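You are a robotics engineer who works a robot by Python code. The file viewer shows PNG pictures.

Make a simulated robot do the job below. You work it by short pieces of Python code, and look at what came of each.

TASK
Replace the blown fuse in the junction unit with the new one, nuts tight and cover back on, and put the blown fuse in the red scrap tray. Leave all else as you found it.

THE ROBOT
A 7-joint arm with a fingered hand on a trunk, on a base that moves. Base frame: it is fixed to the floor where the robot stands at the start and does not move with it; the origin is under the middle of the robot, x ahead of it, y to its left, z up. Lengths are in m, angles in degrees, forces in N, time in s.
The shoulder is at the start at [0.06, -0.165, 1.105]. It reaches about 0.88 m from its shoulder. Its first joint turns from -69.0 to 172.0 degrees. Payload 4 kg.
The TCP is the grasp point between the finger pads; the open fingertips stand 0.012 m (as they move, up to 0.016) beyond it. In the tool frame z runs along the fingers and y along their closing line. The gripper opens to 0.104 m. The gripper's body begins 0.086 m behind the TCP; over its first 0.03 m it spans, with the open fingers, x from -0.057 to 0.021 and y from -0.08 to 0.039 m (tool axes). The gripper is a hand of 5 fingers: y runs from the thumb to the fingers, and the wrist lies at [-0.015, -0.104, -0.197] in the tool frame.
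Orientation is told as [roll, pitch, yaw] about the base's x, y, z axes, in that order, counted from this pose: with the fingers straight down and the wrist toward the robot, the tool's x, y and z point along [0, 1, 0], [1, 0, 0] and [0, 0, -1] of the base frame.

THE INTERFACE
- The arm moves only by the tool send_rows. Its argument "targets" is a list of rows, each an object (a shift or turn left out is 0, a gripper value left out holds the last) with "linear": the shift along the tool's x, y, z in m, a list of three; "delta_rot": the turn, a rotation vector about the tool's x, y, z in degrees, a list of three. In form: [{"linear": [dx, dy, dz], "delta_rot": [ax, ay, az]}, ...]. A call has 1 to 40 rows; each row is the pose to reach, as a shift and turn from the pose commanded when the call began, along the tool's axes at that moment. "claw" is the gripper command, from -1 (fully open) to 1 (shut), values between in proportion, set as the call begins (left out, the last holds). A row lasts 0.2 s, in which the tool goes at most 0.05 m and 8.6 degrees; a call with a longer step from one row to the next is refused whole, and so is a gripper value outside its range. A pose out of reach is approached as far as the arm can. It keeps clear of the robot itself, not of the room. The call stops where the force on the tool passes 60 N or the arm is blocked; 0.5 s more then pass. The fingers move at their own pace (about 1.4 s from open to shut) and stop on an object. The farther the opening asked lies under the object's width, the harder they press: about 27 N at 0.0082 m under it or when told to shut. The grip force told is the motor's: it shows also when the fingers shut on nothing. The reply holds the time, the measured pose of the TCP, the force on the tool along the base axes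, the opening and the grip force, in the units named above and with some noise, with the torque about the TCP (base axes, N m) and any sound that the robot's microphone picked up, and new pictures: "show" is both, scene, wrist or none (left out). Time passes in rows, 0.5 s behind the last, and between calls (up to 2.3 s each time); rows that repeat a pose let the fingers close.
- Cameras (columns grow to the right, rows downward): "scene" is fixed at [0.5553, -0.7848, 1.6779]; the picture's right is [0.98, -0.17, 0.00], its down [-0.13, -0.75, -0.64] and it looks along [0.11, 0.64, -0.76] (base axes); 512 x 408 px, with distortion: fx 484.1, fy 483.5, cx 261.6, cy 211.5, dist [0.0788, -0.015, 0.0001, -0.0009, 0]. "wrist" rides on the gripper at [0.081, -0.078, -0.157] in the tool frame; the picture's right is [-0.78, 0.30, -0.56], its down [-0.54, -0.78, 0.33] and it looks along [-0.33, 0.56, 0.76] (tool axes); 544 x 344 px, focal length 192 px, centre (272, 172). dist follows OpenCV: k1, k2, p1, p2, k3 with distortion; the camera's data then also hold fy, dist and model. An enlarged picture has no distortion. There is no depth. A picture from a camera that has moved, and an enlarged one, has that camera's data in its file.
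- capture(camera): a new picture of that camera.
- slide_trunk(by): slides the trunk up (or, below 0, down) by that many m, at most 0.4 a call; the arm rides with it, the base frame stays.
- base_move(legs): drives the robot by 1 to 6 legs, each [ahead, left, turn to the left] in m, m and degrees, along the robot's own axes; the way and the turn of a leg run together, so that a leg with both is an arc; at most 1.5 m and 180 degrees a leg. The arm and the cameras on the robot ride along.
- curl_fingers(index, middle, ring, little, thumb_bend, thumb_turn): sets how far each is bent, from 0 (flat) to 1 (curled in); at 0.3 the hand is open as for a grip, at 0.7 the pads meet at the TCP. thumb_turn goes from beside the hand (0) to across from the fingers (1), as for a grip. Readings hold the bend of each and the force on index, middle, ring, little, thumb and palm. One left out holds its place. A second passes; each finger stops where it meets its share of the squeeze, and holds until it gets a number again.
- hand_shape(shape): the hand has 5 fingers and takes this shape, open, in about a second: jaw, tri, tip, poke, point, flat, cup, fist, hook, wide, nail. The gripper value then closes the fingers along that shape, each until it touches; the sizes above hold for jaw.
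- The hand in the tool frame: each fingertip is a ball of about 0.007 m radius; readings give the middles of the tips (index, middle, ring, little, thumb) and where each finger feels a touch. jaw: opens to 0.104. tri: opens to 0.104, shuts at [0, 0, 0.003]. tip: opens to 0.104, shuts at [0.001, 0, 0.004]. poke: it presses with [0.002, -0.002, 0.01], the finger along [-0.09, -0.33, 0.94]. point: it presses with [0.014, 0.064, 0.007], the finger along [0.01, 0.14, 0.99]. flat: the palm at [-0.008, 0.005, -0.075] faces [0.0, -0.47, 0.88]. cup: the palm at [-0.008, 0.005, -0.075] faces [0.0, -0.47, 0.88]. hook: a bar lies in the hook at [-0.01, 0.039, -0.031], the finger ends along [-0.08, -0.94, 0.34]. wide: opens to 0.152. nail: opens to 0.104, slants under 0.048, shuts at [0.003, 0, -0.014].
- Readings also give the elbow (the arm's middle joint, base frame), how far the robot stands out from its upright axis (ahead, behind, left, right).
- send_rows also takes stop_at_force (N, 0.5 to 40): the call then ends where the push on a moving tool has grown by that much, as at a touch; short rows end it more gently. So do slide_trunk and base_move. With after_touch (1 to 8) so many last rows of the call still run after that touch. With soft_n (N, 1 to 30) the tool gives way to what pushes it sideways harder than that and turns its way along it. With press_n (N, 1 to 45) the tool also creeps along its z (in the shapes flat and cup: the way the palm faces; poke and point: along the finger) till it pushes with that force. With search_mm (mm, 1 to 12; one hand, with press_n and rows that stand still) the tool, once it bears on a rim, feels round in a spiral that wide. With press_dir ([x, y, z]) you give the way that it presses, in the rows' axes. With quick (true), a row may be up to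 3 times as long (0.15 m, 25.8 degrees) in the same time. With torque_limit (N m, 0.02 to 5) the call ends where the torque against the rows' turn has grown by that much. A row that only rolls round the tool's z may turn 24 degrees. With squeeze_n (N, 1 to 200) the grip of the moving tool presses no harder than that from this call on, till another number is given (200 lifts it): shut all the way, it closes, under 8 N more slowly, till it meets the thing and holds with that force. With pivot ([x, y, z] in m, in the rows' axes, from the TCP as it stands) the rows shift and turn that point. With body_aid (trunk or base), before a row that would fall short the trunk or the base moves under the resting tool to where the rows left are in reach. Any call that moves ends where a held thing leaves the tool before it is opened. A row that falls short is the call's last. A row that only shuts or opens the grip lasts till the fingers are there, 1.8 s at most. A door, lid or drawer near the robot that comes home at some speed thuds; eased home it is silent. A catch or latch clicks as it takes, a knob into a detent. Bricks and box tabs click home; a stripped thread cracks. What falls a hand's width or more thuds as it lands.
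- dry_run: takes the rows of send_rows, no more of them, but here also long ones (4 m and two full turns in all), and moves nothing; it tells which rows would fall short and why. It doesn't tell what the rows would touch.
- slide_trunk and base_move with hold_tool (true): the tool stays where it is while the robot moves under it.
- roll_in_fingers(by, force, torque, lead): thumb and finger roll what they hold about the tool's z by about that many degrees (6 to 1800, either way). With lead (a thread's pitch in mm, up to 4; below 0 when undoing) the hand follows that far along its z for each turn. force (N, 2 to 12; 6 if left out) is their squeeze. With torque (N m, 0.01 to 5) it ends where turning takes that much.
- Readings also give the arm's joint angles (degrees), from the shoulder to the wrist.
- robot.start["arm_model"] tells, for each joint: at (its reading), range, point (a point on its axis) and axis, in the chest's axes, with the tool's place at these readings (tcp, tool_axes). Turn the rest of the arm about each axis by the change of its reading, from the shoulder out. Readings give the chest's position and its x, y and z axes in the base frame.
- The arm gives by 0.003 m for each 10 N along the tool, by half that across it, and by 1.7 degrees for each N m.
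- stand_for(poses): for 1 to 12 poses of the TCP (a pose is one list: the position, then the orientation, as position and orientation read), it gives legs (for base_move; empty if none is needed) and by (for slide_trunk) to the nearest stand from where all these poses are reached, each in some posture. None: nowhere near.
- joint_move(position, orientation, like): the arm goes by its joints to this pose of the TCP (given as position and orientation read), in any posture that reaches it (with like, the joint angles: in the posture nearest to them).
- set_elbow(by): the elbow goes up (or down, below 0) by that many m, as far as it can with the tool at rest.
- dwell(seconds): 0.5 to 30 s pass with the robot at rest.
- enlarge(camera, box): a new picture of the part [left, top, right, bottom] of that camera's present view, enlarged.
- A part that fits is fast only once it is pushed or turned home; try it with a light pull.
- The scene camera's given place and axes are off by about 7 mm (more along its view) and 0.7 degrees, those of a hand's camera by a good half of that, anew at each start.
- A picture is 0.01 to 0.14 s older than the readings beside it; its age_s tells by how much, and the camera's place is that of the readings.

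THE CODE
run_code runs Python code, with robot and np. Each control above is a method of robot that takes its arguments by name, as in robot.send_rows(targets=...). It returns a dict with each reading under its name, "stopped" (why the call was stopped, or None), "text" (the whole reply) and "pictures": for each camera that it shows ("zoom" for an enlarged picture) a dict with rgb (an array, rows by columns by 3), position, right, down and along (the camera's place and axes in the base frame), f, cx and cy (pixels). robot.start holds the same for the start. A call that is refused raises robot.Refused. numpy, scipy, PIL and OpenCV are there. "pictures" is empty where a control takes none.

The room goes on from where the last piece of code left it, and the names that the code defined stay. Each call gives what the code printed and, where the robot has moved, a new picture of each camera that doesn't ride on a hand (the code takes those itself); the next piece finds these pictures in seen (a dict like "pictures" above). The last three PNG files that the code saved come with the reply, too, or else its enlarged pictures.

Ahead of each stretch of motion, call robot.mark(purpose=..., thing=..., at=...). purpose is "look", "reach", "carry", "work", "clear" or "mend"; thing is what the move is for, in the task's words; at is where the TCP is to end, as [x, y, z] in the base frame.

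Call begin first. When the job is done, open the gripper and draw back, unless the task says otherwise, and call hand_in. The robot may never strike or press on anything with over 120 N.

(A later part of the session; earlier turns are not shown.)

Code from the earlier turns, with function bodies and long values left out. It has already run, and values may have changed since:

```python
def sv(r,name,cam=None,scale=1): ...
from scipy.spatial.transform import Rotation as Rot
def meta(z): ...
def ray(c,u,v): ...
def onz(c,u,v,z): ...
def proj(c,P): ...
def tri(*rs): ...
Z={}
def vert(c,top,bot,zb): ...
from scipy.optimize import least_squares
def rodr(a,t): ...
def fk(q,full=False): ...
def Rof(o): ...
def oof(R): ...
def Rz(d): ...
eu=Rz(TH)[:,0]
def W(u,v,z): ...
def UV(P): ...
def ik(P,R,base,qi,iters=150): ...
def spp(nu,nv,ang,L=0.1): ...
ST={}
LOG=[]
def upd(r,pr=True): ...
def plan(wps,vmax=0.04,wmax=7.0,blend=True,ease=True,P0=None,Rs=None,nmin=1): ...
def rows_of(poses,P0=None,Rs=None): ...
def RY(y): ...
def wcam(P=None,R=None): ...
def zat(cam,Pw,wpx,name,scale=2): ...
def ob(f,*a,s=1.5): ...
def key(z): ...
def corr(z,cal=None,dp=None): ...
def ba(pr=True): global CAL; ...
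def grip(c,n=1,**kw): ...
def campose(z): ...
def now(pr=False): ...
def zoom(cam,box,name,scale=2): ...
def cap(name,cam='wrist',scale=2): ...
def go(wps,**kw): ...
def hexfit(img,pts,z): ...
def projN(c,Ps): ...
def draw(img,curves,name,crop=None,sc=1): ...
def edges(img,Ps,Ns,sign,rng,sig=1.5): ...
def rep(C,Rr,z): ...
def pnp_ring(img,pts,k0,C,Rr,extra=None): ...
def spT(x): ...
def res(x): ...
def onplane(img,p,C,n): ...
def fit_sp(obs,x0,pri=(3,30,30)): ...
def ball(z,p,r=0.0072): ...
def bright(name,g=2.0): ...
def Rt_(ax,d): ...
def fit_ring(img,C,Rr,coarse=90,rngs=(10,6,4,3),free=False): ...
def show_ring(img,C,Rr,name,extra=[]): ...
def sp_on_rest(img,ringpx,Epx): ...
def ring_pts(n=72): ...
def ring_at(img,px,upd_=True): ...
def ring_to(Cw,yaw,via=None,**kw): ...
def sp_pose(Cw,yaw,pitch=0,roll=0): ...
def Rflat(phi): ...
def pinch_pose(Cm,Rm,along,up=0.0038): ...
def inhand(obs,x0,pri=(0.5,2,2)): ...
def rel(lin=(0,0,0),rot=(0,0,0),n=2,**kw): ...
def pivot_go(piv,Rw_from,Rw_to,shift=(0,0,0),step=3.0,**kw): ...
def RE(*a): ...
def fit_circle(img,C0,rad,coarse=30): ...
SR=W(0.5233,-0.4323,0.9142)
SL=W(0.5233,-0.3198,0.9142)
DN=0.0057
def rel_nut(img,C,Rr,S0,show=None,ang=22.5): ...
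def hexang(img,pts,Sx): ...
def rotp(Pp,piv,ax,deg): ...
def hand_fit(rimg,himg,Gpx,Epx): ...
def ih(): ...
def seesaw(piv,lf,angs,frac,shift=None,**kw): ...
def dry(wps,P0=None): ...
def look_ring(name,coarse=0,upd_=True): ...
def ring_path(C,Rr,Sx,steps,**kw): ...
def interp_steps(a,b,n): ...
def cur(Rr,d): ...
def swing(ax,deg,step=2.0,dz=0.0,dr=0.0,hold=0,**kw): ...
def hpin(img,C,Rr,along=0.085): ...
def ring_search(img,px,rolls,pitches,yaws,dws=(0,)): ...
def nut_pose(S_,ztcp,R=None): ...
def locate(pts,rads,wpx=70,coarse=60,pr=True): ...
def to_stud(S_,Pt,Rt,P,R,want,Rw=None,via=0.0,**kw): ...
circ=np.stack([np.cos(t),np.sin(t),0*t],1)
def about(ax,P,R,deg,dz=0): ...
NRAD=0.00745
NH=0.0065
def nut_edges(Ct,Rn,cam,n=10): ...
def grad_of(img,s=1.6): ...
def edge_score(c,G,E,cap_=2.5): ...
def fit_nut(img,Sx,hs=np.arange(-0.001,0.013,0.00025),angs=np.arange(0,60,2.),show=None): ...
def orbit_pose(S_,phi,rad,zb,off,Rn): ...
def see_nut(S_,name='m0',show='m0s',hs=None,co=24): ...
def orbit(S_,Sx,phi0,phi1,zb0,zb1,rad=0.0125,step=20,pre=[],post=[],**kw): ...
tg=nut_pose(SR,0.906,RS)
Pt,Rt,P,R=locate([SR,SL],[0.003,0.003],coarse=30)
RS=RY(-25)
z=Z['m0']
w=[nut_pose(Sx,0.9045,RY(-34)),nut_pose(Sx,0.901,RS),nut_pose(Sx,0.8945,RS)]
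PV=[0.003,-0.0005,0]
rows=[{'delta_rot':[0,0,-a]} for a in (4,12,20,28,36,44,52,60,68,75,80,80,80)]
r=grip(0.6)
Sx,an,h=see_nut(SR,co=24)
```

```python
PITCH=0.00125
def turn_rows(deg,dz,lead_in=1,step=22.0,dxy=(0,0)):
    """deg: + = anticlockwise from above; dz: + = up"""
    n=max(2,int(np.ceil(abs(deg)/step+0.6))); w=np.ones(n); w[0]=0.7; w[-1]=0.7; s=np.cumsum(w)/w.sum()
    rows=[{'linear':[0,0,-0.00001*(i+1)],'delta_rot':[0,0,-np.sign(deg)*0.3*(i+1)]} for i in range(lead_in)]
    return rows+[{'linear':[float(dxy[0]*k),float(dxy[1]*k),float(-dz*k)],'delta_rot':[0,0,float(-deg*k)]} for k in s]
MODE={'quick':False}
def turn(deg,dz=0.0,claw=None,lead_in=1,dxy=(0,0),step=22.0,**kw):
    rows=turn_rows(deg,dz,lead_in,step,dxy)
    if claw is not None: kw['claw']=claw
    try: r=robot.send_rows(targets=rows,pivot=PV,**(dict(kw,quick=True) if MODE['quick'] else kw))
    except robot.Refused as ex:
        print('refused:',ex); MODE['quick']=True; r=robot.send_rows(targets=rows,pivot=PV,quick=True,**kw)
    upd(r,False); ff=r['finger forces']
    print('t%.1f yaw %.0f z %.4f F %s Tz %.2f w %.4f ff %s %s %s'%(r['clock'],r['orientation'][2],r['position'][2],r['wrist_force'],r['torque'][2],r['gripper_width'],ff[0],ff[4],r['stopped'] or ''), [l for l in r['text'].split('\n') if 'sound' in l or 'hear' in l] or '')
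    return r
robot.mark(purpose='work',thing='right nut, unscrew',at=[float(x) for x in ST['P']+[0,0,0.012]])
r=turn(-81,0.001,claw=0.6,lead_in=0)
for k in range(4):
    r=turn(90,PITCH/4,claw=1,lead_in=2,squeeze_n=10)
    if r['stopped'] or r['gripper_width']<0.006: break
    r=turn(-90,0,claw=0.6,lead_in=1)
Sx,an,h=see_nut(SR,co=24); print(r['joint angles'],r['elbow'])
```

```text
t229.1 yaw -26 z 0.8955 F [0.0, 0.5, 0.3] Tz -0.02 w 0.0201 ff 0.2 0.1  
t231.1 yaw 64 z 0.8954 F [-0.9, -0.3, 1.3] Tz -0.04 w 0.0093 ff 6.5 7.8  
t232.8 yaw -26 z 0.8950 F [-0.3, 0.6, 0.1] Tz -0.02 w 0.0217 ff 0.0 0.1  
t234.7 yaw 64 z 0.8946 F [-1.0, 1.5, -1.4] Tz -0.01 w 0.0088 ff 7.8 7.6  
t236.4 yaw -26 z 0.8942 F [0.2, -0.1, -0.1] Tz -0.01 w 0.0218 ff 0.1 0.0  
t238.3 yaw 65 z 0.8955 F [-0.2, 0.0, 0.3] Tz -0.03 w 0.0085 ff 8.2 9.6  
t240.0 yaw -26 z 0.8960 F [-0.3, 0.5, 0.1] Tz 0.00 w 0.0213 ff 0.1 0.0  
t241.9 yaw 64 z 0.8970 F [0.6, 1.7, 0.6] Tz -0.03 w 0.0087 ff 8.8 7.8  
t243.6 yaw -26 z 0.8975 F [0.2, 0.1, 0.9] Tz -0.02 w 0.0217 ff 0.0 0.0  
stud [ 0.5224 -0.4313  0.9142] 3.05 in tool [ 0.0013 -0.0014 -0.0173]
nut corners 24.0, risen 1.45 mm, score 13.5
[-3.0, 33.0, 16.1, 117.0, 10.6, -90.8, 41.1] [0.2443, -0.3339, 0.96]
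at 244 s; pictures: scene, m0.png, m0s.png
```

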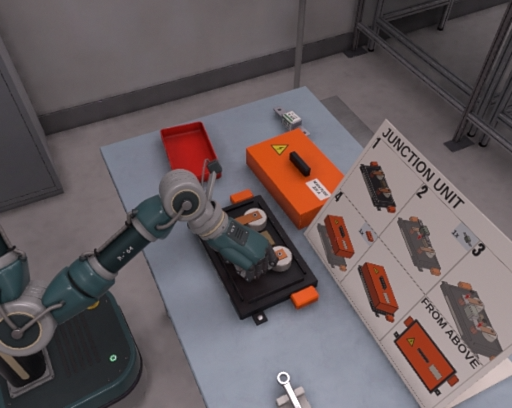

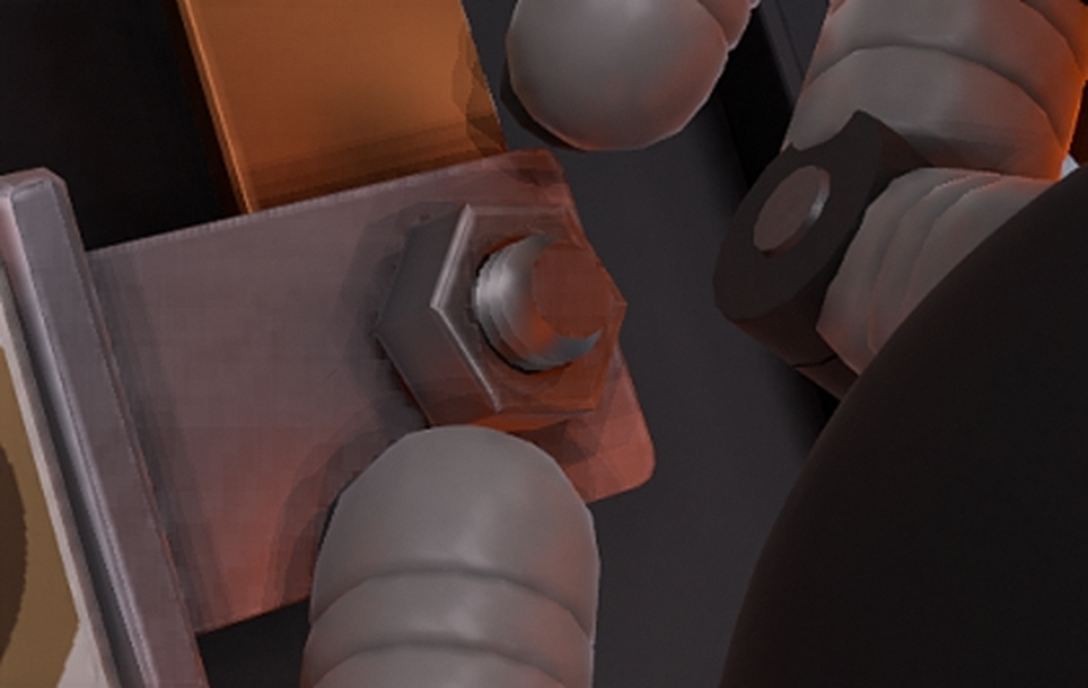

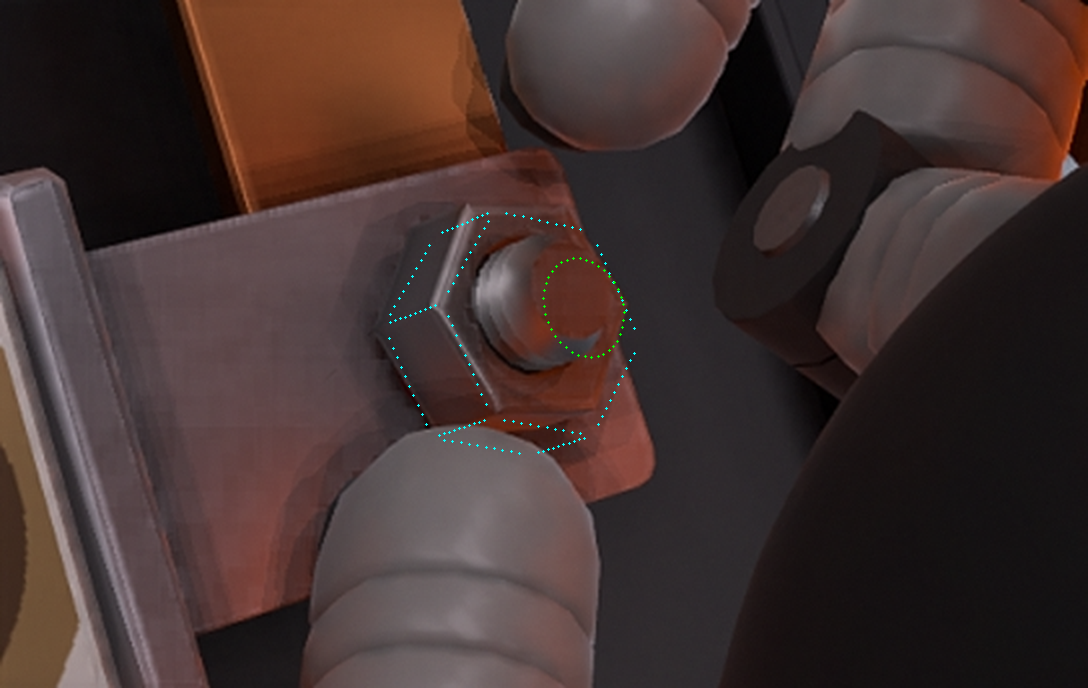

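```python
def circ_edges(Cc,rad,n=12):
    return [Cc+rad*np.stack([np.cos(t),np.sin(t),0*t],1) for t in [np.linspace(a,a+2*np.pi/n*0.8,4) for a in np.arange(n)*2*np.pi/n]]
def fit_nut2(img,S0,h0,show=None,rng=0.003,hr=0.003):
    c=corr(Z[img]); G=grad_of(img); cam=c['position']
    N0=S0+[0,0,h0-DN]
    f=lambda dx,dy,a:edge_score(c,G,nut_edges(N0+[dx,dy,0],Rz(a),cam,6))
    g=np.arange(-rng,rng+1e-6,0.0005)
    cand=sorted([(f(x,y,a),x,y,a) for x in g for y in g for a in np.arange(0,60,6.)],reverse=True)[:4]; out=[]
    for s in cand:
        for st,sa in ((0.0002,2),(0.0001,0.7)):
            s=max([(f(s[1]+i*st,s[2]+j*st,s[3]+k*sa),s[1]+i*st,s[2]+j*st,s[3]+k*sa) for i in(-2,-1,0,1,2) for j in(-2,-1,0,1,2) for k in(-2,-1,0,1,2)])
        out.append(s)
    s=max(out); N=N0+[s[1],s[2],0]; dv=N-cam
    def cfg(h):
        Nn=cam+dv*(S0[2]-DN+h-cam[2])/dv[2]; return Nn,np.array([Nn[0],Nn[1],S0[2]])
    hs=np.arange(max(-0.0005,h0-hr),h0+hr,0.0001); sc=[edge_score(c,G,circ_edges(cfg(h)[1],0.00298)) for h in hs]; h=hs[int(np.argmax(sc))]
    Nn,Sx=cfg(h); z=Z[img]
    print('nut corners %.1f risen %.2f mm (scores %.1f %.1f) axis'%(s[3]%60,h*1e3,s[0],max(sc)),UV(Sx),'nut top in tool',(z['R'].T@(Nn-z['P'])).round(4))
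    if show: draw(img,[(np.concatenate(nut_edges(Nn,Rz(s[3]),cam)),'cyan'),(Sx+0.003*circ,'lime')],show)
    return Sx,s[3]%60,h,z['R'].T@(Nn-z['P'])
import time; t0=time.time()
Sx,an,h,nt=fit_nut2('m0',SR,0.002,'m0s'); print(time.time()-t0)
```

```text
nut corners 34.7 risen 1.70 mm (scores 23.5 17.2) axis [ 0.5236 -0.4308  0.9142] nut top in tool [ 0.0025 -0.0009 -0.0133]
6.263502597808838
at 244 s; pictures: m0s.png
```

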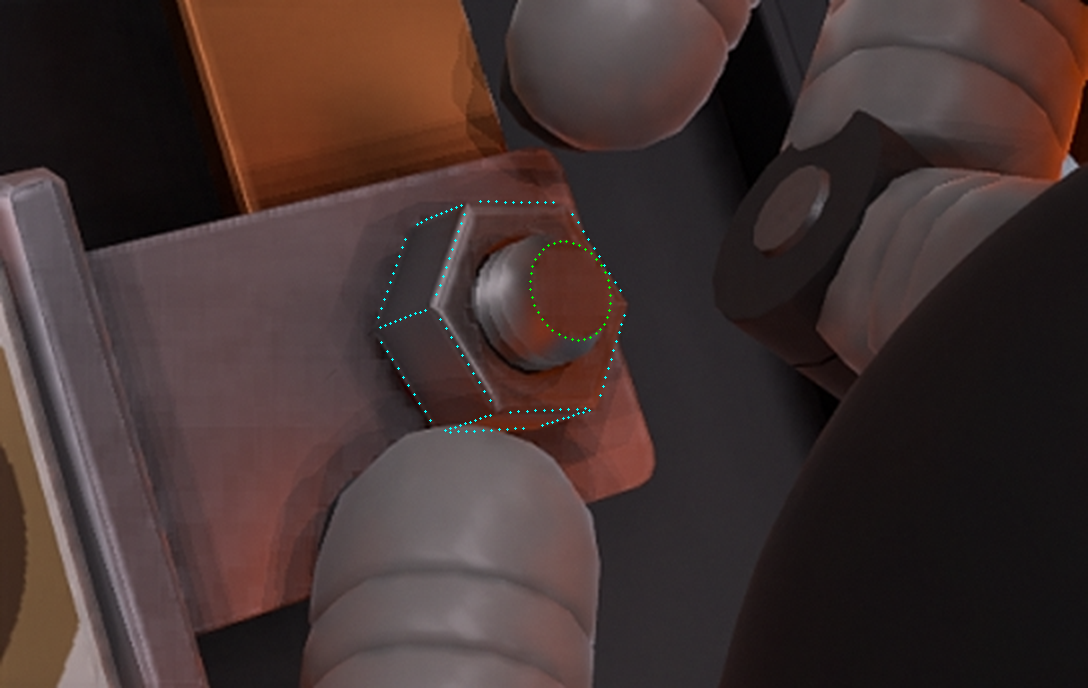

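```python
r=upd(robot.set_elbow(by=0.15)); print(r['joint angles'],r['elbow'])
def turn_rows(deg,dz,lead_in=1,step=23.9,dxy=(0,0)):
    n=max(2,int(np.ceil(abs(deg)/step+0.55))); w=np.ones(n); w[0]=0.72; w[-1]=0.72; s=np.cumsum(w)/w.sum()
    rows=[{'linear':[0,0,-0.00001*(i+1)],'delta_rot':[0,0,-np.sign(deg)*0.3*(i+1)]} for i in range(lead_in)]
    return rows+[{'linear':[float(dxy[0]*k),float(dxy[1]*k),float(-dz*k)],'delta_rot':[0,0,float(-deg*k)]} for k in s]
import functools
def see2(S_,h0,**kw):
    zat('wrist',S_+[0,0,h0-0.004],70,'m0'); return fit_nut2('m0',S_,h0,'m0s',**kw)
def strokes(n,deg,gain,dxy=(0,0),dz0=0,sq=10,li=1,**kw):
    for k in range(n):
        r=turn(deg,PITCH*gain/360+(dz0 if k==0 else 0),claw=1,lead_in=li,squeeze_n=sq,step=23.9,**kw)
        if r['stopped'] or r['gripper_width']<0.005: return r
        r=turn(-deg,0,claw=0.6,lead_in=1,step=23.9,dxy=dxy if k==0 else (0,0))
    return r
robot.mark(purpose='work',thing='right nut, unscrew',at=[float(x) for x in ST['P']+[0,0,0.01]])
r=strokes(6,104,110)
Sx,an,h,nt=see2(SR,0.004); print(r['joint angles'],r['elbow'])
```

```text
t 245.1 P [0.6235, -0.2706, 0.8968] uv [ 0.5225 -0.4347  0.8968] o [-0.1, 0.0, -25.7] F [0.0, 0.4, 0.0] T [0.01, -0.01, -0.01] w 0.0217 ff 0.1 stop None
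[-8.1, 66.3, -3.4, 116.7, 28.1, -79.0, 74.6] [0.2869, -0.4502, 1.1015]
t247.1 yaw 78 z 0.8968 F [3.8, 0.4, -0.1] Tz -0.22 w 0.0086 ff 16.8 6.6  
t249.2 yaw -26 z 0.8980 F [0.0, -0.4, -0.6] Tz 0.01 w 0.0209 ff 0.0 0.0  
t251.1 yaw 78 z 0.8982 F [3.0, -1.0, 0.1] Tz -0.22 w 0.0072 ff 15.9 7.7  
t252.9 yaw -26 z 0.8954 F [0.0, 0.0, -0.3] Tz 0.02 w 0.0222 ff 0.0 0.0  
t254.7 yaw 78 z 0.8975 F [3.5, 0.7, 1.4] Tz -0.20 w 0.0079 ff 14.7 5.6  
t256.4 yaw -26 z 0.8973 F [-0.6, -0.7, -1.1] Tz 0.00 w 0.0203 ff 0.0 0.0  
t258.2 yaw 78 z 0.8990 F [2.5, 0.7, 0.9] Tz -0.11 w 0.0075 ff 11.4 6.5  
t259.9 yaw -26 z 0.9001 F [-0.4, 1.0, 0.0] Tz 0.02 w 0.0211 ff 0.0 0.0  
t261.6 yaw 78 z 0.8983 F [2.4, -1.0, -0.1] Tz -0.18 w 0.0085 ff 14.3 7.4  
t263.3 yaw -26 z 0.8992 F [-0.8, -0.8, -0.1] Tz 0.02 w 0.0207 ff 0.0 0.0  
t265.1 yaw 78 z 0.8993 F [-0.1, -1.4, 1.8] Tz -0.05 w 0.0082 ff 10.4 8.7  
t266.8 yaw -26 z 0.8978 F [0.8, 0.6, -0.4] Tz 0.07 w 0.0211 ff 0.0 0.0  
nut corners 43.3 risen 2.90 mm (scores 22.8 18.3) axis [ 0.5235 -0.4332  0.9142] nut top in tool [ 0.0017 -0.0004 -0.0118]
[-5.6, 42.3, 11.4, 117.1, 16.3, -88.9, 50.8] [0.2532, -0.3776, 0.9927]
at 267 s; pictures: scene, m0.png, m0s.png
```

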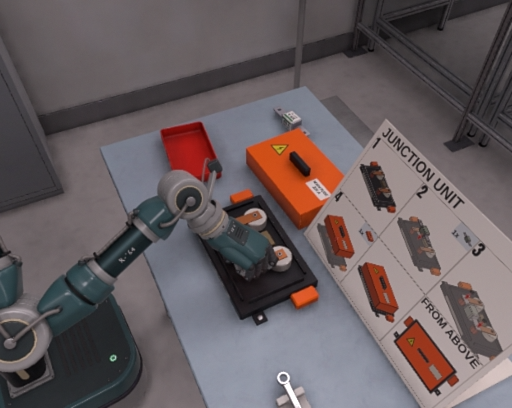

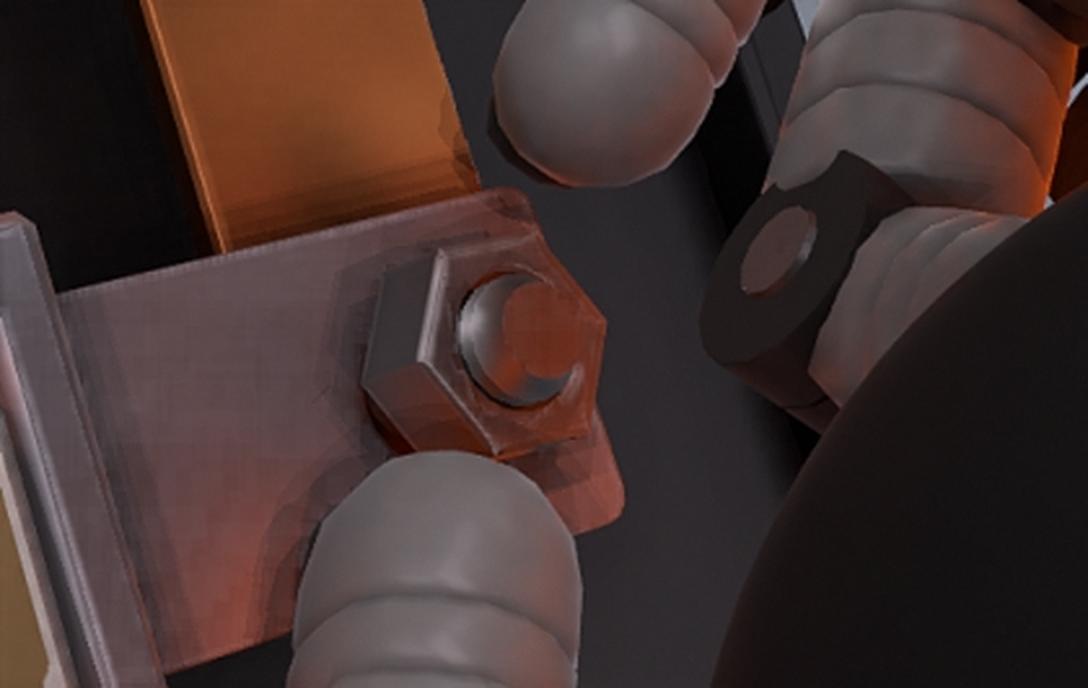

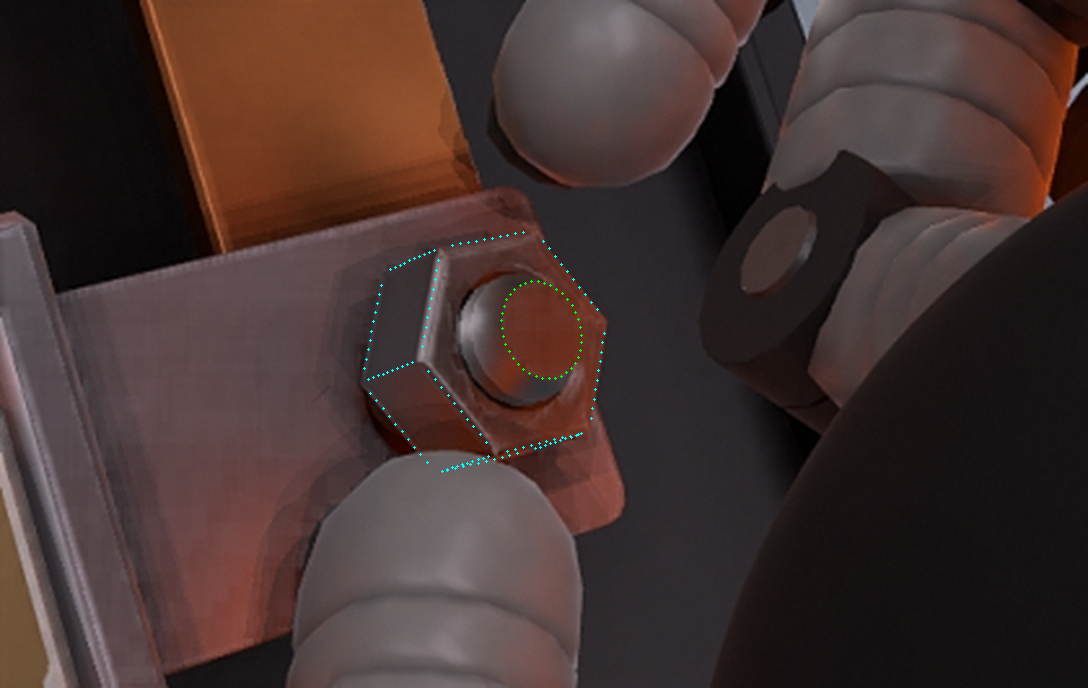

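```python
r=strokes(12,93,86,dz0=-0.001,li=2)
Sx,an,h,nt=see2(SR,0.0065); print(r['joint angles'],r['elbow'])
```

```text
t268.7 yaw 67 z 0.8994 F [-1.2, 0.7, 2.3] Tz -0.01 w 0.0079 ff 8.4 8.6  
t270.4 yaw -26 z 0.8983 F [0.0, 0.5, 0.0] Tz -0.03 w 0.0206 ff 0.0 0.0  
t272.4 yaw 68 z 0.8978 F [-2.0, -0.1, -1.2] Tz 0.02 w 0.0069 ff 12.6 9.0  
t274.2 yaw -26 z 0.8999 F [0.0, -0.1, 0.3] Tz -0.02 w 0.0216 ff 0.0 0.0  
t275.9 yaw 67 z 0.8980 F [-0.9, 0.0, 0.9] Tz -0.02 w 0.0075 ff 7.5 8.6  
t277.7 yaw -26 z 0.8990 F [-0.5, -0.2, 0.4] Tz -0.02 w 0.0212 ff 0.0 0.0  
t279.6 yaw 68 z 0.8992 F [1.9, -2.0, 1.1] Tz -0.05 w 0.0079 ff 7.4 9.3  
t281.3 yaw -26 z 0.8990 F [-0.2, 0.5, 0.0] Tz -0.04 w 0.0207 ff 0.0 0.0  
t283.4 yaw 67 z 0.8976 F [-2.6, -0.3, 0.1] Tz 0.04 w 0.0068 ff 10.6 7.9  
t285.4 yaw -26 z 0.8991 F [0.1, 0.2, 0.4] Tz -0.01 w 0.0211 ff 0.0 0.1  
t287.3 yaw 68 z 0.9012 F [-0.9, -1.2, -0.3] Tz -0.05 w 0.0081 ff 7.5 9.0  
t288.9 yaw -26 z 0.9000 F [0.4, -0.3, -0.7] Tz -0.02 w 0.0204 ff 0.0 0.0  
t290.6 yaw 67 z 0.9005 F [-0.3, -0.6, -0.5] Tz 0.01 w 0.0078 ff 7.4 8.2  
t292.4 yaw -26 z 0.9012 F [-0.3, -0.1, -0.4] Tz 0.00 w 0.0214 ff 0.1 0.0  
t294.3 yaw 68 z 0.9001 F [1.9, 1.4, 0.7] Tz -0.04 w 0.0073 ff 8.5 6.7  
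t296.0 yaw -26 z 0.9017 F [0.0, 0.3, -1.2] Tz 0.02 w 0.0219 ff 0.1 0.0  
t298.1 yaw 67 z 0.9011 F [-0.1, -0.2, 1.2] Tz 0.03 w 0.0076 ff 8.0 9.3  
t299.9 yaw -26 z 0.8998 F [0.0, -0.9, -0.4] Tz 0.00 w 0.0209 ff 0.1 0.0  
t301.8 yaw 68 z 0.9021 F [0.0, -0.7, 1.9] Tz 0.01 w 0.0089 ff 7.5 9.6  
t303.5 yaw -26 z 0.9011 F [-1.0, -0.5, -0.4] Tz 0.01 w 0.0205 ff 0.1 0.0  
t305.5 yaw 68 z 0.9027 F [0.6, -1.2, 1.1] Tz 0.00 w 0.0089 ff 7.5 8.4  
t307.2 yaw -26 z 0.9014 F [0.3, -0.5, -0.3] Tz 0.00 w 0.0207 ff 0.0 0.0  
t309.1 yaw 68 z 0.9026 F [-2.9, -0.5, 0.6] Tz -0.03 w 0.0079 ff 7.3 10.2  
t310.8 yaw -26 z 0.9020 F [-0.6, 0.3, 0.8] Tz -0.01 w 0.0212 ff 0.0 0.1  
nut corners 27.3 risen 5.20 mm (scores 24.7 32.8) axis [ 0.5235 -0.4325  0.9142] nut top in tool [ 0.0017 -0.0008 -0.011 ]
[-6.7, 48.4, 8.4, 117.5, 19.6, -87.6, 56.9] [0.2587, -0.4024, 1.0171]
at 311 s; pictures: scene, m0.png, m0s.png
```

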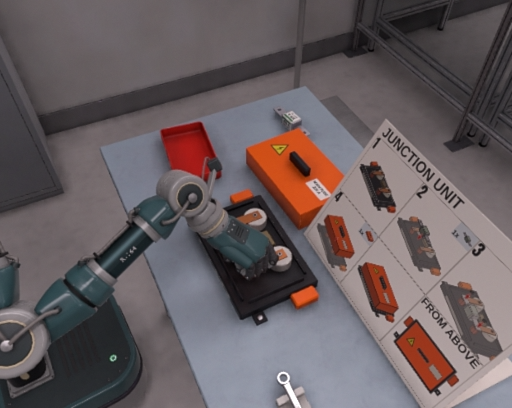

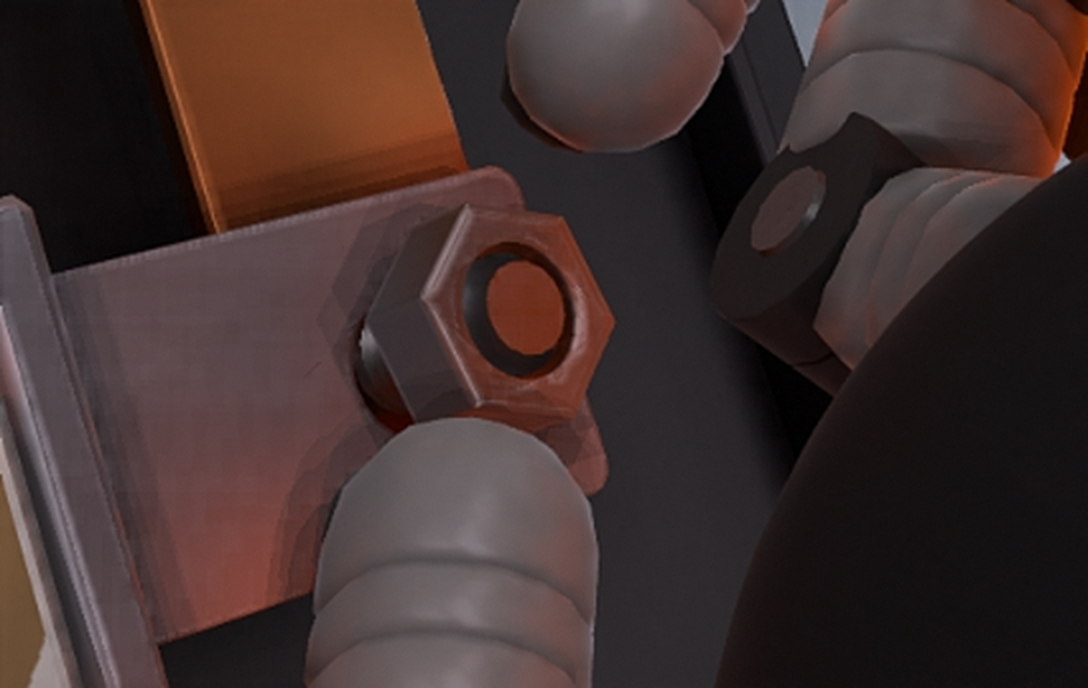

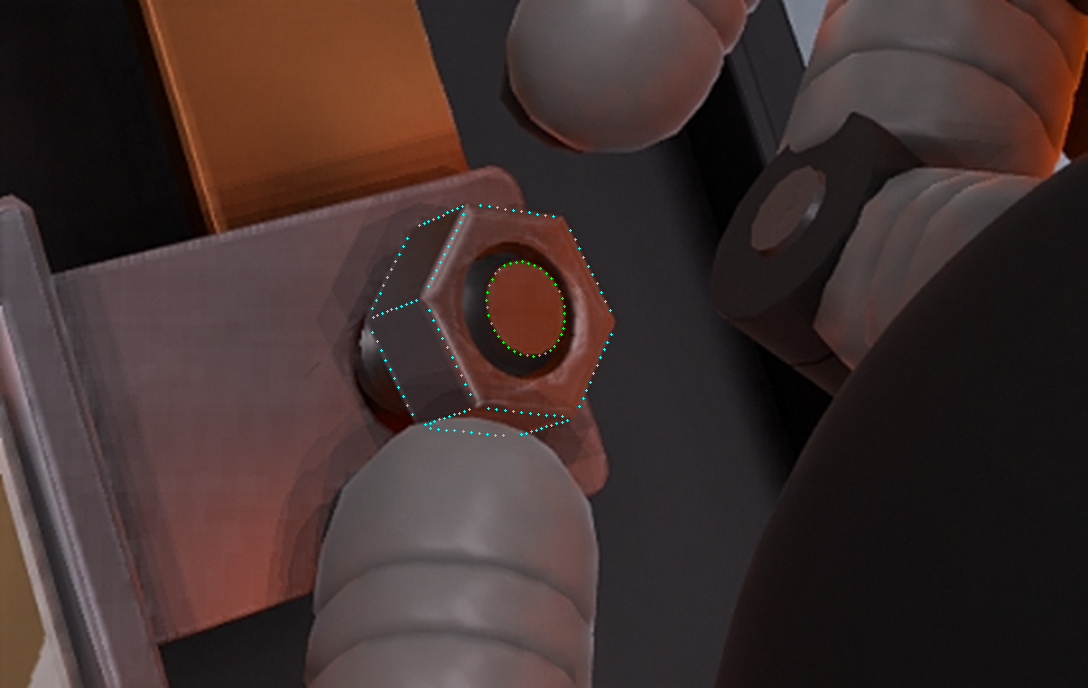

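```python
P,R=now()
for tot in (-90,-150,-210):
    rows=[{'linear':[0,0,-0.014],'delta_rot':[0,0,-a]} for a in np.linspace(-15,tot,abs(tot)//15)]
    print(tot,robot.dry_run(targets=rows)['text'])
for l in LOG[-40:]:
    if l['orientation'][2]>70: print(l['clock'],l['position'],l.get('touch'))
rr=ST['r']; base=(rr['chest position'][0],rr['chest position'][1],rr['robot x, y, heading'][2],rr['chest position'][2])
q=np.radians(rr['joint angles'])
for y in range(-26,-237,-15):
    q,e,mg=ik(SR+[0,0,0.002],RY(y),base,q,iters=12); pts=fk(q,True)[2]; el=Rz(base[2])@pts[3]+[base[0],base[1],base[3]]
    print(y,np.degrees(q).round(0),round(e,4),UV(el))
```

```text
-90 every row is in reach
fingertips at the last pose, as now bent (base frame): [[0.619, -0.287, 0.929], [0.618, -0.262, 0.964], [0.605, -0.253, 0.971], [0.594, -0.247, 0.979], [0.634, -0.254, 0.931]]
-150 every row is in reach
fingertips at the last pose, as now bent (base frame): [[0.606, -0.274, 0.929], [0.627, -0.261, 0.964], [0.629, -0.244, 0.971], [0.628, -0.232, 0.979], [0.643, -0.271, 0.931]]
-210 would fall short: row 14 (row 14: joint 6, 7 at its end (1 is at the shoulder); short by 0.001 m and 8.0 degrees; another posture of the arm reaches the last pose; with body_aid the robot looks for a place from which the rows are in reach)
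fingertips at the last pose, as now bent (base frame): [[0.612, -0.257, 0.929], [0.634, -0.268, 0.964], [0.649, -0.261, 0.971], [0.659, -0.255, 0.979], [0.633, -0.287, 0.931]]
247.1 [0.628, -0.2686, 0.8968] [[0.0045, 0.0063, -0.0098], None, None, None, [0.0028, -0.0072, -0.0115]]
251.1 [0.629, -0.2685, 0.8982] [[0.0029, 0.0052, -0.0104], None, None, None, [0.0026, -0.0083, -0.0097]]
254.7 [0.6284, -0.2668, 0.8975] [[0.0042, 0.0059, -0.0104], None, None, None, [0.0024, -0.0078, -0.011]]
258.2 [0.6292, -0.2672, 0.899] [[0.0042, 0.0048, -0.0083], None, None, None, [0.0019, -0.0071, -0.0095]]
261.6 [0.63, -0.2672, 0.8983] [[0.0034, 0.0058, -0.0087], None, None, None, [0.0018, -0.0072, -0.01]]
265.1 [0.6289, -0.2668, 0.8993] [[0.0006, 0.0054, -0.0085], None, None, None, [0.0026, -0.0084, -0.0082]]
-26 [ -6.  53.   7. 118.  23. -88.  61.] 0.0 [ 0.1424 -0.4766  1.0365]
-41 [  1.  54.  -1. 117.  19. -98.  76.] 0.0 [ 0.1678 -0.4766  1.04  ]
-56 [   9.   54.  -10.  114.   19. -108.   90.] 0.0 [ 0.1956 -0.4744  1.0447]
-71 [  18.   56.  -20.  109.   23. -115.  106.] 0.0081 [ 0.2238 -0.4762  1.0595]
-86 [  32.   60.  -37.  103.   36. -115.  127.] 0.0316 [ 0.2533 -0.4866  1.0975]
-101 [  49.   63.  -58.   97.   52. -115.  146.] 0.0263 [ 0.2802 -0.491   1.1381]
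-116 [  63.   63.  -75.   91.   66. -115.  161.] 0.0114 [ 0.3008 -0.4883  1.1674]
-131 [  71.   62.  -86.   84.   78. -114.  172.] 0.0058 [ 0.3149 -0.4836  1.1863]
-146 [  77.   61.  -93.   78.   89. -111.  172.] 0.0624 [ 0.3234 -0.4801  1.2001]
-161 [  82.   61. -100.   73.  100. -108.  172.] 0.1153 [ 0.3264 -0.4794  1.2115]
-176 [  87.   61. -108.   70.  111. -104.  172.] 0.1656 [ 0.3255 -0.4812  1.2249]
-191 [  93.   62. -118.   69.  122.  -98.  172.] 0.2129 [ 0.3209 -0.4849  1.2407]
-206 [ 100.   63. -130.   69.  133.  -91.  172.] 0.2569 [ 0.3129 -0.4898  1.2585]
-221 [ 109.   64. -143.   72.  144.  -83.  172.] 0.2966 [ 0.3025 -0.4944  1.2786]
-236 [ 121.   67. -147.   79.  149.  -72.  172.] 0.3954 [ 0.2791 -0.5034  1.3024]
at 311 s; pictures: scene
```

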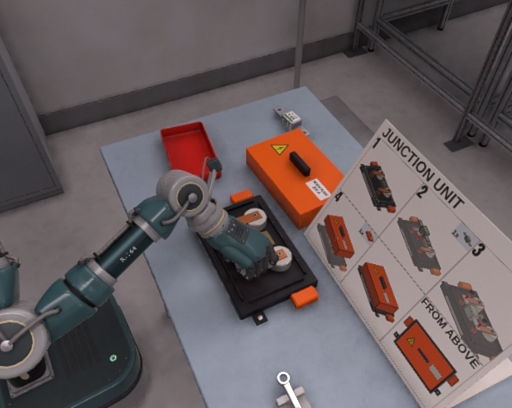

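```python
def strokes(n,deg,gain,dxy=(0,0),dz0=0,sq=10,li=3,lo=2,back=True,**kw):
    for k in range(n):
        r=turn(deg,PITCH*gain/360+(dz0 if k==0 else 0),claw=1,lead_in=li,squeeze_n=sq,step=23.9,**kw)
        if r['stopped'] or r['gripper_width']<0.005: return r
        if k==n-1 and not back: return r
        r=turn(-deg,0,claw=0.62,lead_in=lo,step=23.9,dxy=dxy if k==0 else (0,0))
    return r
r=strokes(5,104,100,dz0=-0.0005)
Sx,an,h,nt=see2(SR,0.0068); print(r['joint angles'],r['elbow'])
```

```text
t313.0 yaw 78 z 0.9031 F [2.3, 0.5, 2.8] Tz -0.06 w 0.0072 ff 10.2 10.4  
t315.0 yaw -26 z 0.9011 F [0.2, -0.5, -0.4] Tz 0.00 w 0.0199 ff 0.0 0.0  
t317.1 yaw 78 z 0.9027 F [1.6, -0.6, 1.5] Tz -0.08 w 0.0076 ff 9.8 10.7  
t319.0 yaw -26 z 0.9019 F [-1.0, -0.4, 0.3] Tz -0.03 w 0.0204 ff 0.1 0.1  
t321.0 yaw 78 z 0.9036 F [-8.0, 4.5, 2.6] Tz -0.21 w 0.0070 ff 19.3 16.3  
t323.8 yaw -26 z 0.9023 F [0.3, -0.2, -0.4] Tz 0.00 w 0.0201 ff 0.0 0.0  
t325.8 yaw 78 z 0.9026 F [-3.9, 0.2, 2.3] Tz -0.04 w 0.0082 ff 8.2 9.5  
t327.7 yaw -26 z 0.9017 F [0.2, 0.0, 0.7] Tz -0.01 w 0.0194 ff 0.0 0.1  
t329.8 yaw 79 z 0.9026 F [-0.3, -1.4, 2.7] Tz -0.03 w 0.0075 ff 11.0 10.4  
t331.7 yaw -26 z 0.9018 F [-0.6, 0.9, 0.3] Tz -0.03 w 0.0206 ff 0.0 0.0  
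nut corners 46.7 risen 5.00 mm (scores 23.4 22.1) axis [ 0.5242 -0.4328  0.9142] nut top in tool [ 0.0024  0.0004 -0.0107]
[-4.8, 40.6, 12.4, 117.5, 15.3, -90.3, 49.0] [0.2543, -0.3709, 0.9868]
at 332 s; pictures: scene, m0.png, m0s.png
```

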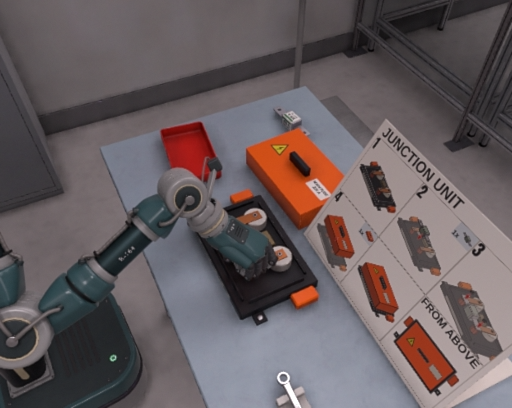

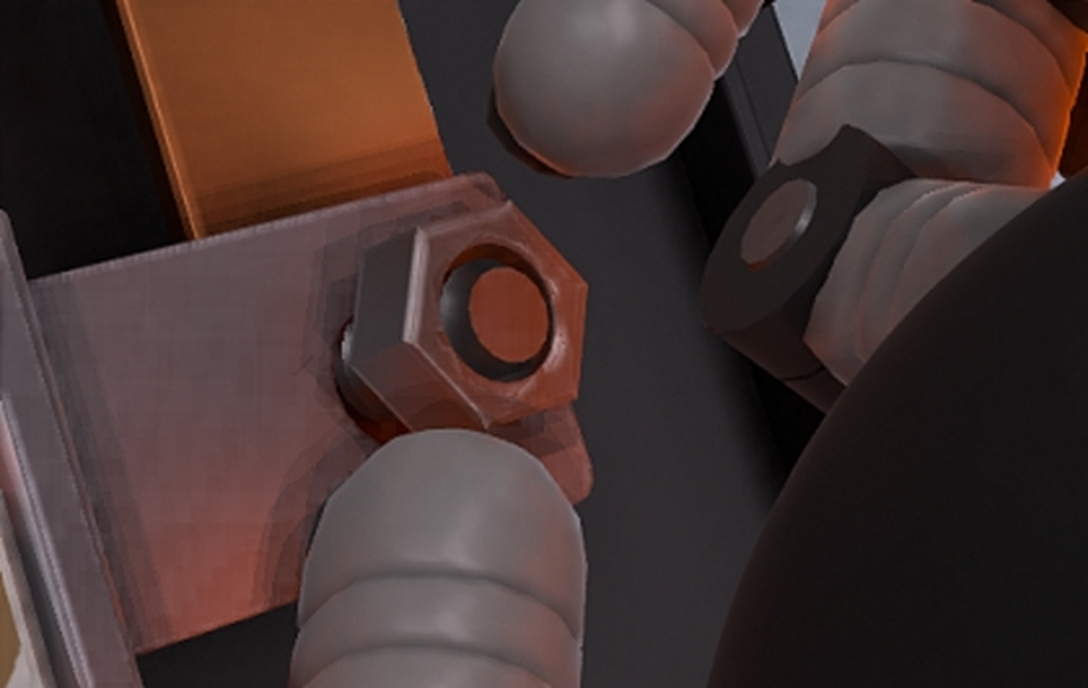

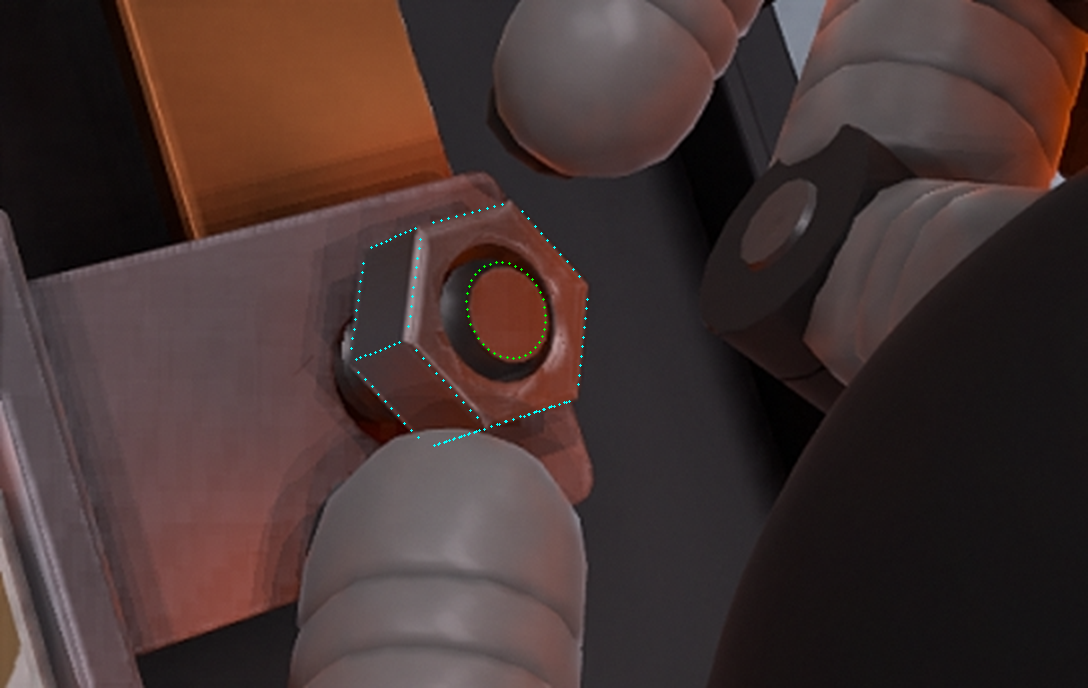

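```python
robot.mark(purpose='carry',thing='right nut, off its stud',at=[float(x) for x in ST['P']+[0,0,0.02]])
r=upd(robot.send_rows(targets=[{'linear':[0,0,0.0012]}]*4,claw=1,squeeze_n=7)); print(r['finger forces'],r['fingertips'][0],r['fingertips'][4])
r=upd(robot.send_rows(targets=[{'linear':[0,0,-k]} for k in (0.002,0.005,0.009,0.014,0.018)],stop_at_force=4)); print(r['finger forces'],r['fingertips'][0],r['fingertips'][4])
P,R=now(); zat('wrist',P+R@[0.003,0,-0.004],70,'m0')
```

```text
t 333.0 P [0.6234, -0.2694, 0.9016] uv [ 0.5227 -0.4335  0.9016] o [-0.1, -0.2, -25.6] F [1.0, -1.5, 1.8] T [0.01, 0.0, -0.02] w 0.0096 ff 6.7 stop None
    ['mean force: [0.76, -0.39, 0.35]', 'touch: [[0.0013, 0.0066, -0.0107], -, -, -, [0.0008, -0.0072, -0.0101]]', "joints allow a turn about the tool's z of: [40.0, -230.0]"]
[5.8, 0.0, 0.0, 0.0, 4.1, 0.0] [0.0039, 0.0114, -0.0138] [0.003, -0.0134, -0.0153]
t 334.4 P [0.6255, -0.2702, 0.9187] uv [ 0.5245 -0.4349  0.9187] o [-0.1, -0.2, -25.5] F [-1.1, 0.1, 0.0] T [0.03, -0.03, -0.03] w 0.0079 ff 6.9 stop None
    ['touch: [[-0.0001, 0.0047, -0.0077], -, -, -, [-0.0011, -0.0083, -0.0081]]', "joints allow a turn about the tool's z of: [200.0, -230.0]"]
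[5.5, 0.0, 0.0, 0.0, 5.5, 0.0] [0.0036, 0.0094, -0.0136] [0.0032, -0.0133, -0.0145]
at 334 s; pictures: scene, m0.png
```

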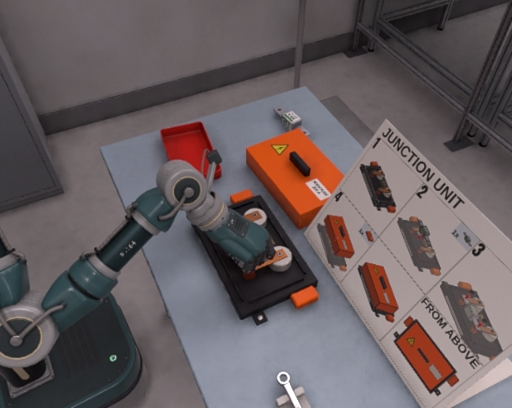

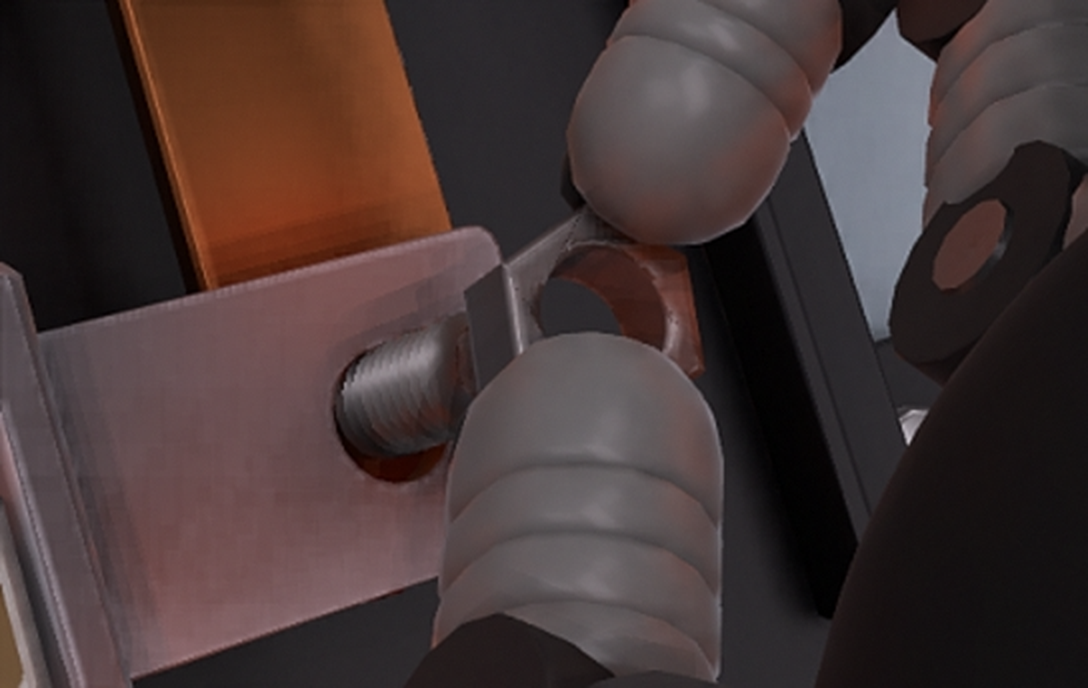

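```python
from scipy.optimize import minimize
def hole_edges(Ct,Rn,rad=0.0043,n=10):
    return [Ct+(rad*np.stack([np.cos(t),np.sin(t),0*t],1))@Rn.T for t in [np.linspace(a,a+2*np.pi/n*0.8,4) for a in np.arange(n)*2*np.pi/n]]
def fit_pts(img,obs,C0,R0_,pri=(0.002,0.25)):
    c=corr(Z[img])
    def res(x):
        Rn=Rot.from_rotvec(x[3:]).as_matrix()@R0_
        return np.r_[np.concatenate([(proj(c,C0+x[:3]+Rn@np.array(p))-q)/2 for p,q in obs]),x[:3]/pri[0],x[3:]/pri[1]]
    s=least_squares(res,np.zeros(6),x_scale=[1e-4]*3+[1e-2]*3); print('res',s.fun[:-6].round(1))
    return C0+s.x[:3],Rot.from_rotvec(s.x[3:]).as_matrix()@R0_
def corner(k,low=False): a=np.radians(60*k); return [NRAD*np.cos(a),NRAD*np.sin(a),-NH*low]
def held(img,C,Rn,show='m0s'):
    z=Z[img]; print('nut top in tool',(z['R'].T@(C-z['P'])).round(4),'axis in tool',(z['R'].T@Rn[:,2]).round(2),'rpy',Rot.from_matrix(Rn).as_euler('xyz',degrees=True).round(1))
    draw(img,[(np.concatenate(nut_edges(C,Rn,corr(z)['position'])),'cyan'),(np.concatenate(hole_edges(C,Rn)),'lime')],show)
z=Z['m0']; C0_=z['P']+z['R']@[0.001,-0.002,-0.011]
# corner k=0 is the one nearest the camera's left (towards tool +x)
for k in range(6): print(k,proj(corr(z),C0_+Rz(55)@corner(k)).round(0),proj(corr(z),C0_+Rz(55)@corner(k,True)).round(0))
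```

```text
0 [547. 258.] [490. 281.]
1 [546. 377.] [489. 397.]
2 [632. 451.] [573. 468.]
3 [715. 405.] [655. 423.]
4 [713. 290.] [654. 311.]
5 [632. 218.] [574. 241.]
at 334 s; pictures: none, as the robot has not moved
```

```python
Cn,Rn_=fit_pts('m0',[(corner(0),(503,262)),(corner(5),(587,207)),(corner(4),(686,252)),(corner(3),(704,371)),(corner(0,True),(465,289)),([0,0,0],(606,311))],C0_,Rz(55))
held('m0',Cn,Rn_)
ntop=z['R'].T@(Cn-z['P']); 
RD=RY(-10)
NUT1=W(0.42,-0.435,0.851)
Pd=NUT1+[0,0,NH]-RD@ntop
P,R=now()
w=[(P+[0,0,0.006]-eu*0.02,R),(Pd+[0,0,0.06]+eu*0.01,RD),(Pd+[0,0,0.012],RD)]
dry(w); print(UV(Pd))
```

```text
res [ 0.3 -0.2  0.1 -2.5 -0.1  1.5  0.3 -1.3  0.   0.4 -0.6  2.2]
nut top in tool [ 0.0023 -0.0011 -0.0093] axis in tool [ 0.18 -0.03 -0.98] rpy [-2.  10.6 63.3]
2 every row is in reach
fingertips at the last pose, as now bent (base frame): [[0.538, -0.302, 0.874], [0.524, -0.312, 0.919], [0.518, -0.328, 0.925], [0.516, -0.34, 0.93], [0.515, -0.299, 0.875]]
[ 0.42   -0.4375  0.8482]
at 334 s; pictures: scene, m0s.png
```

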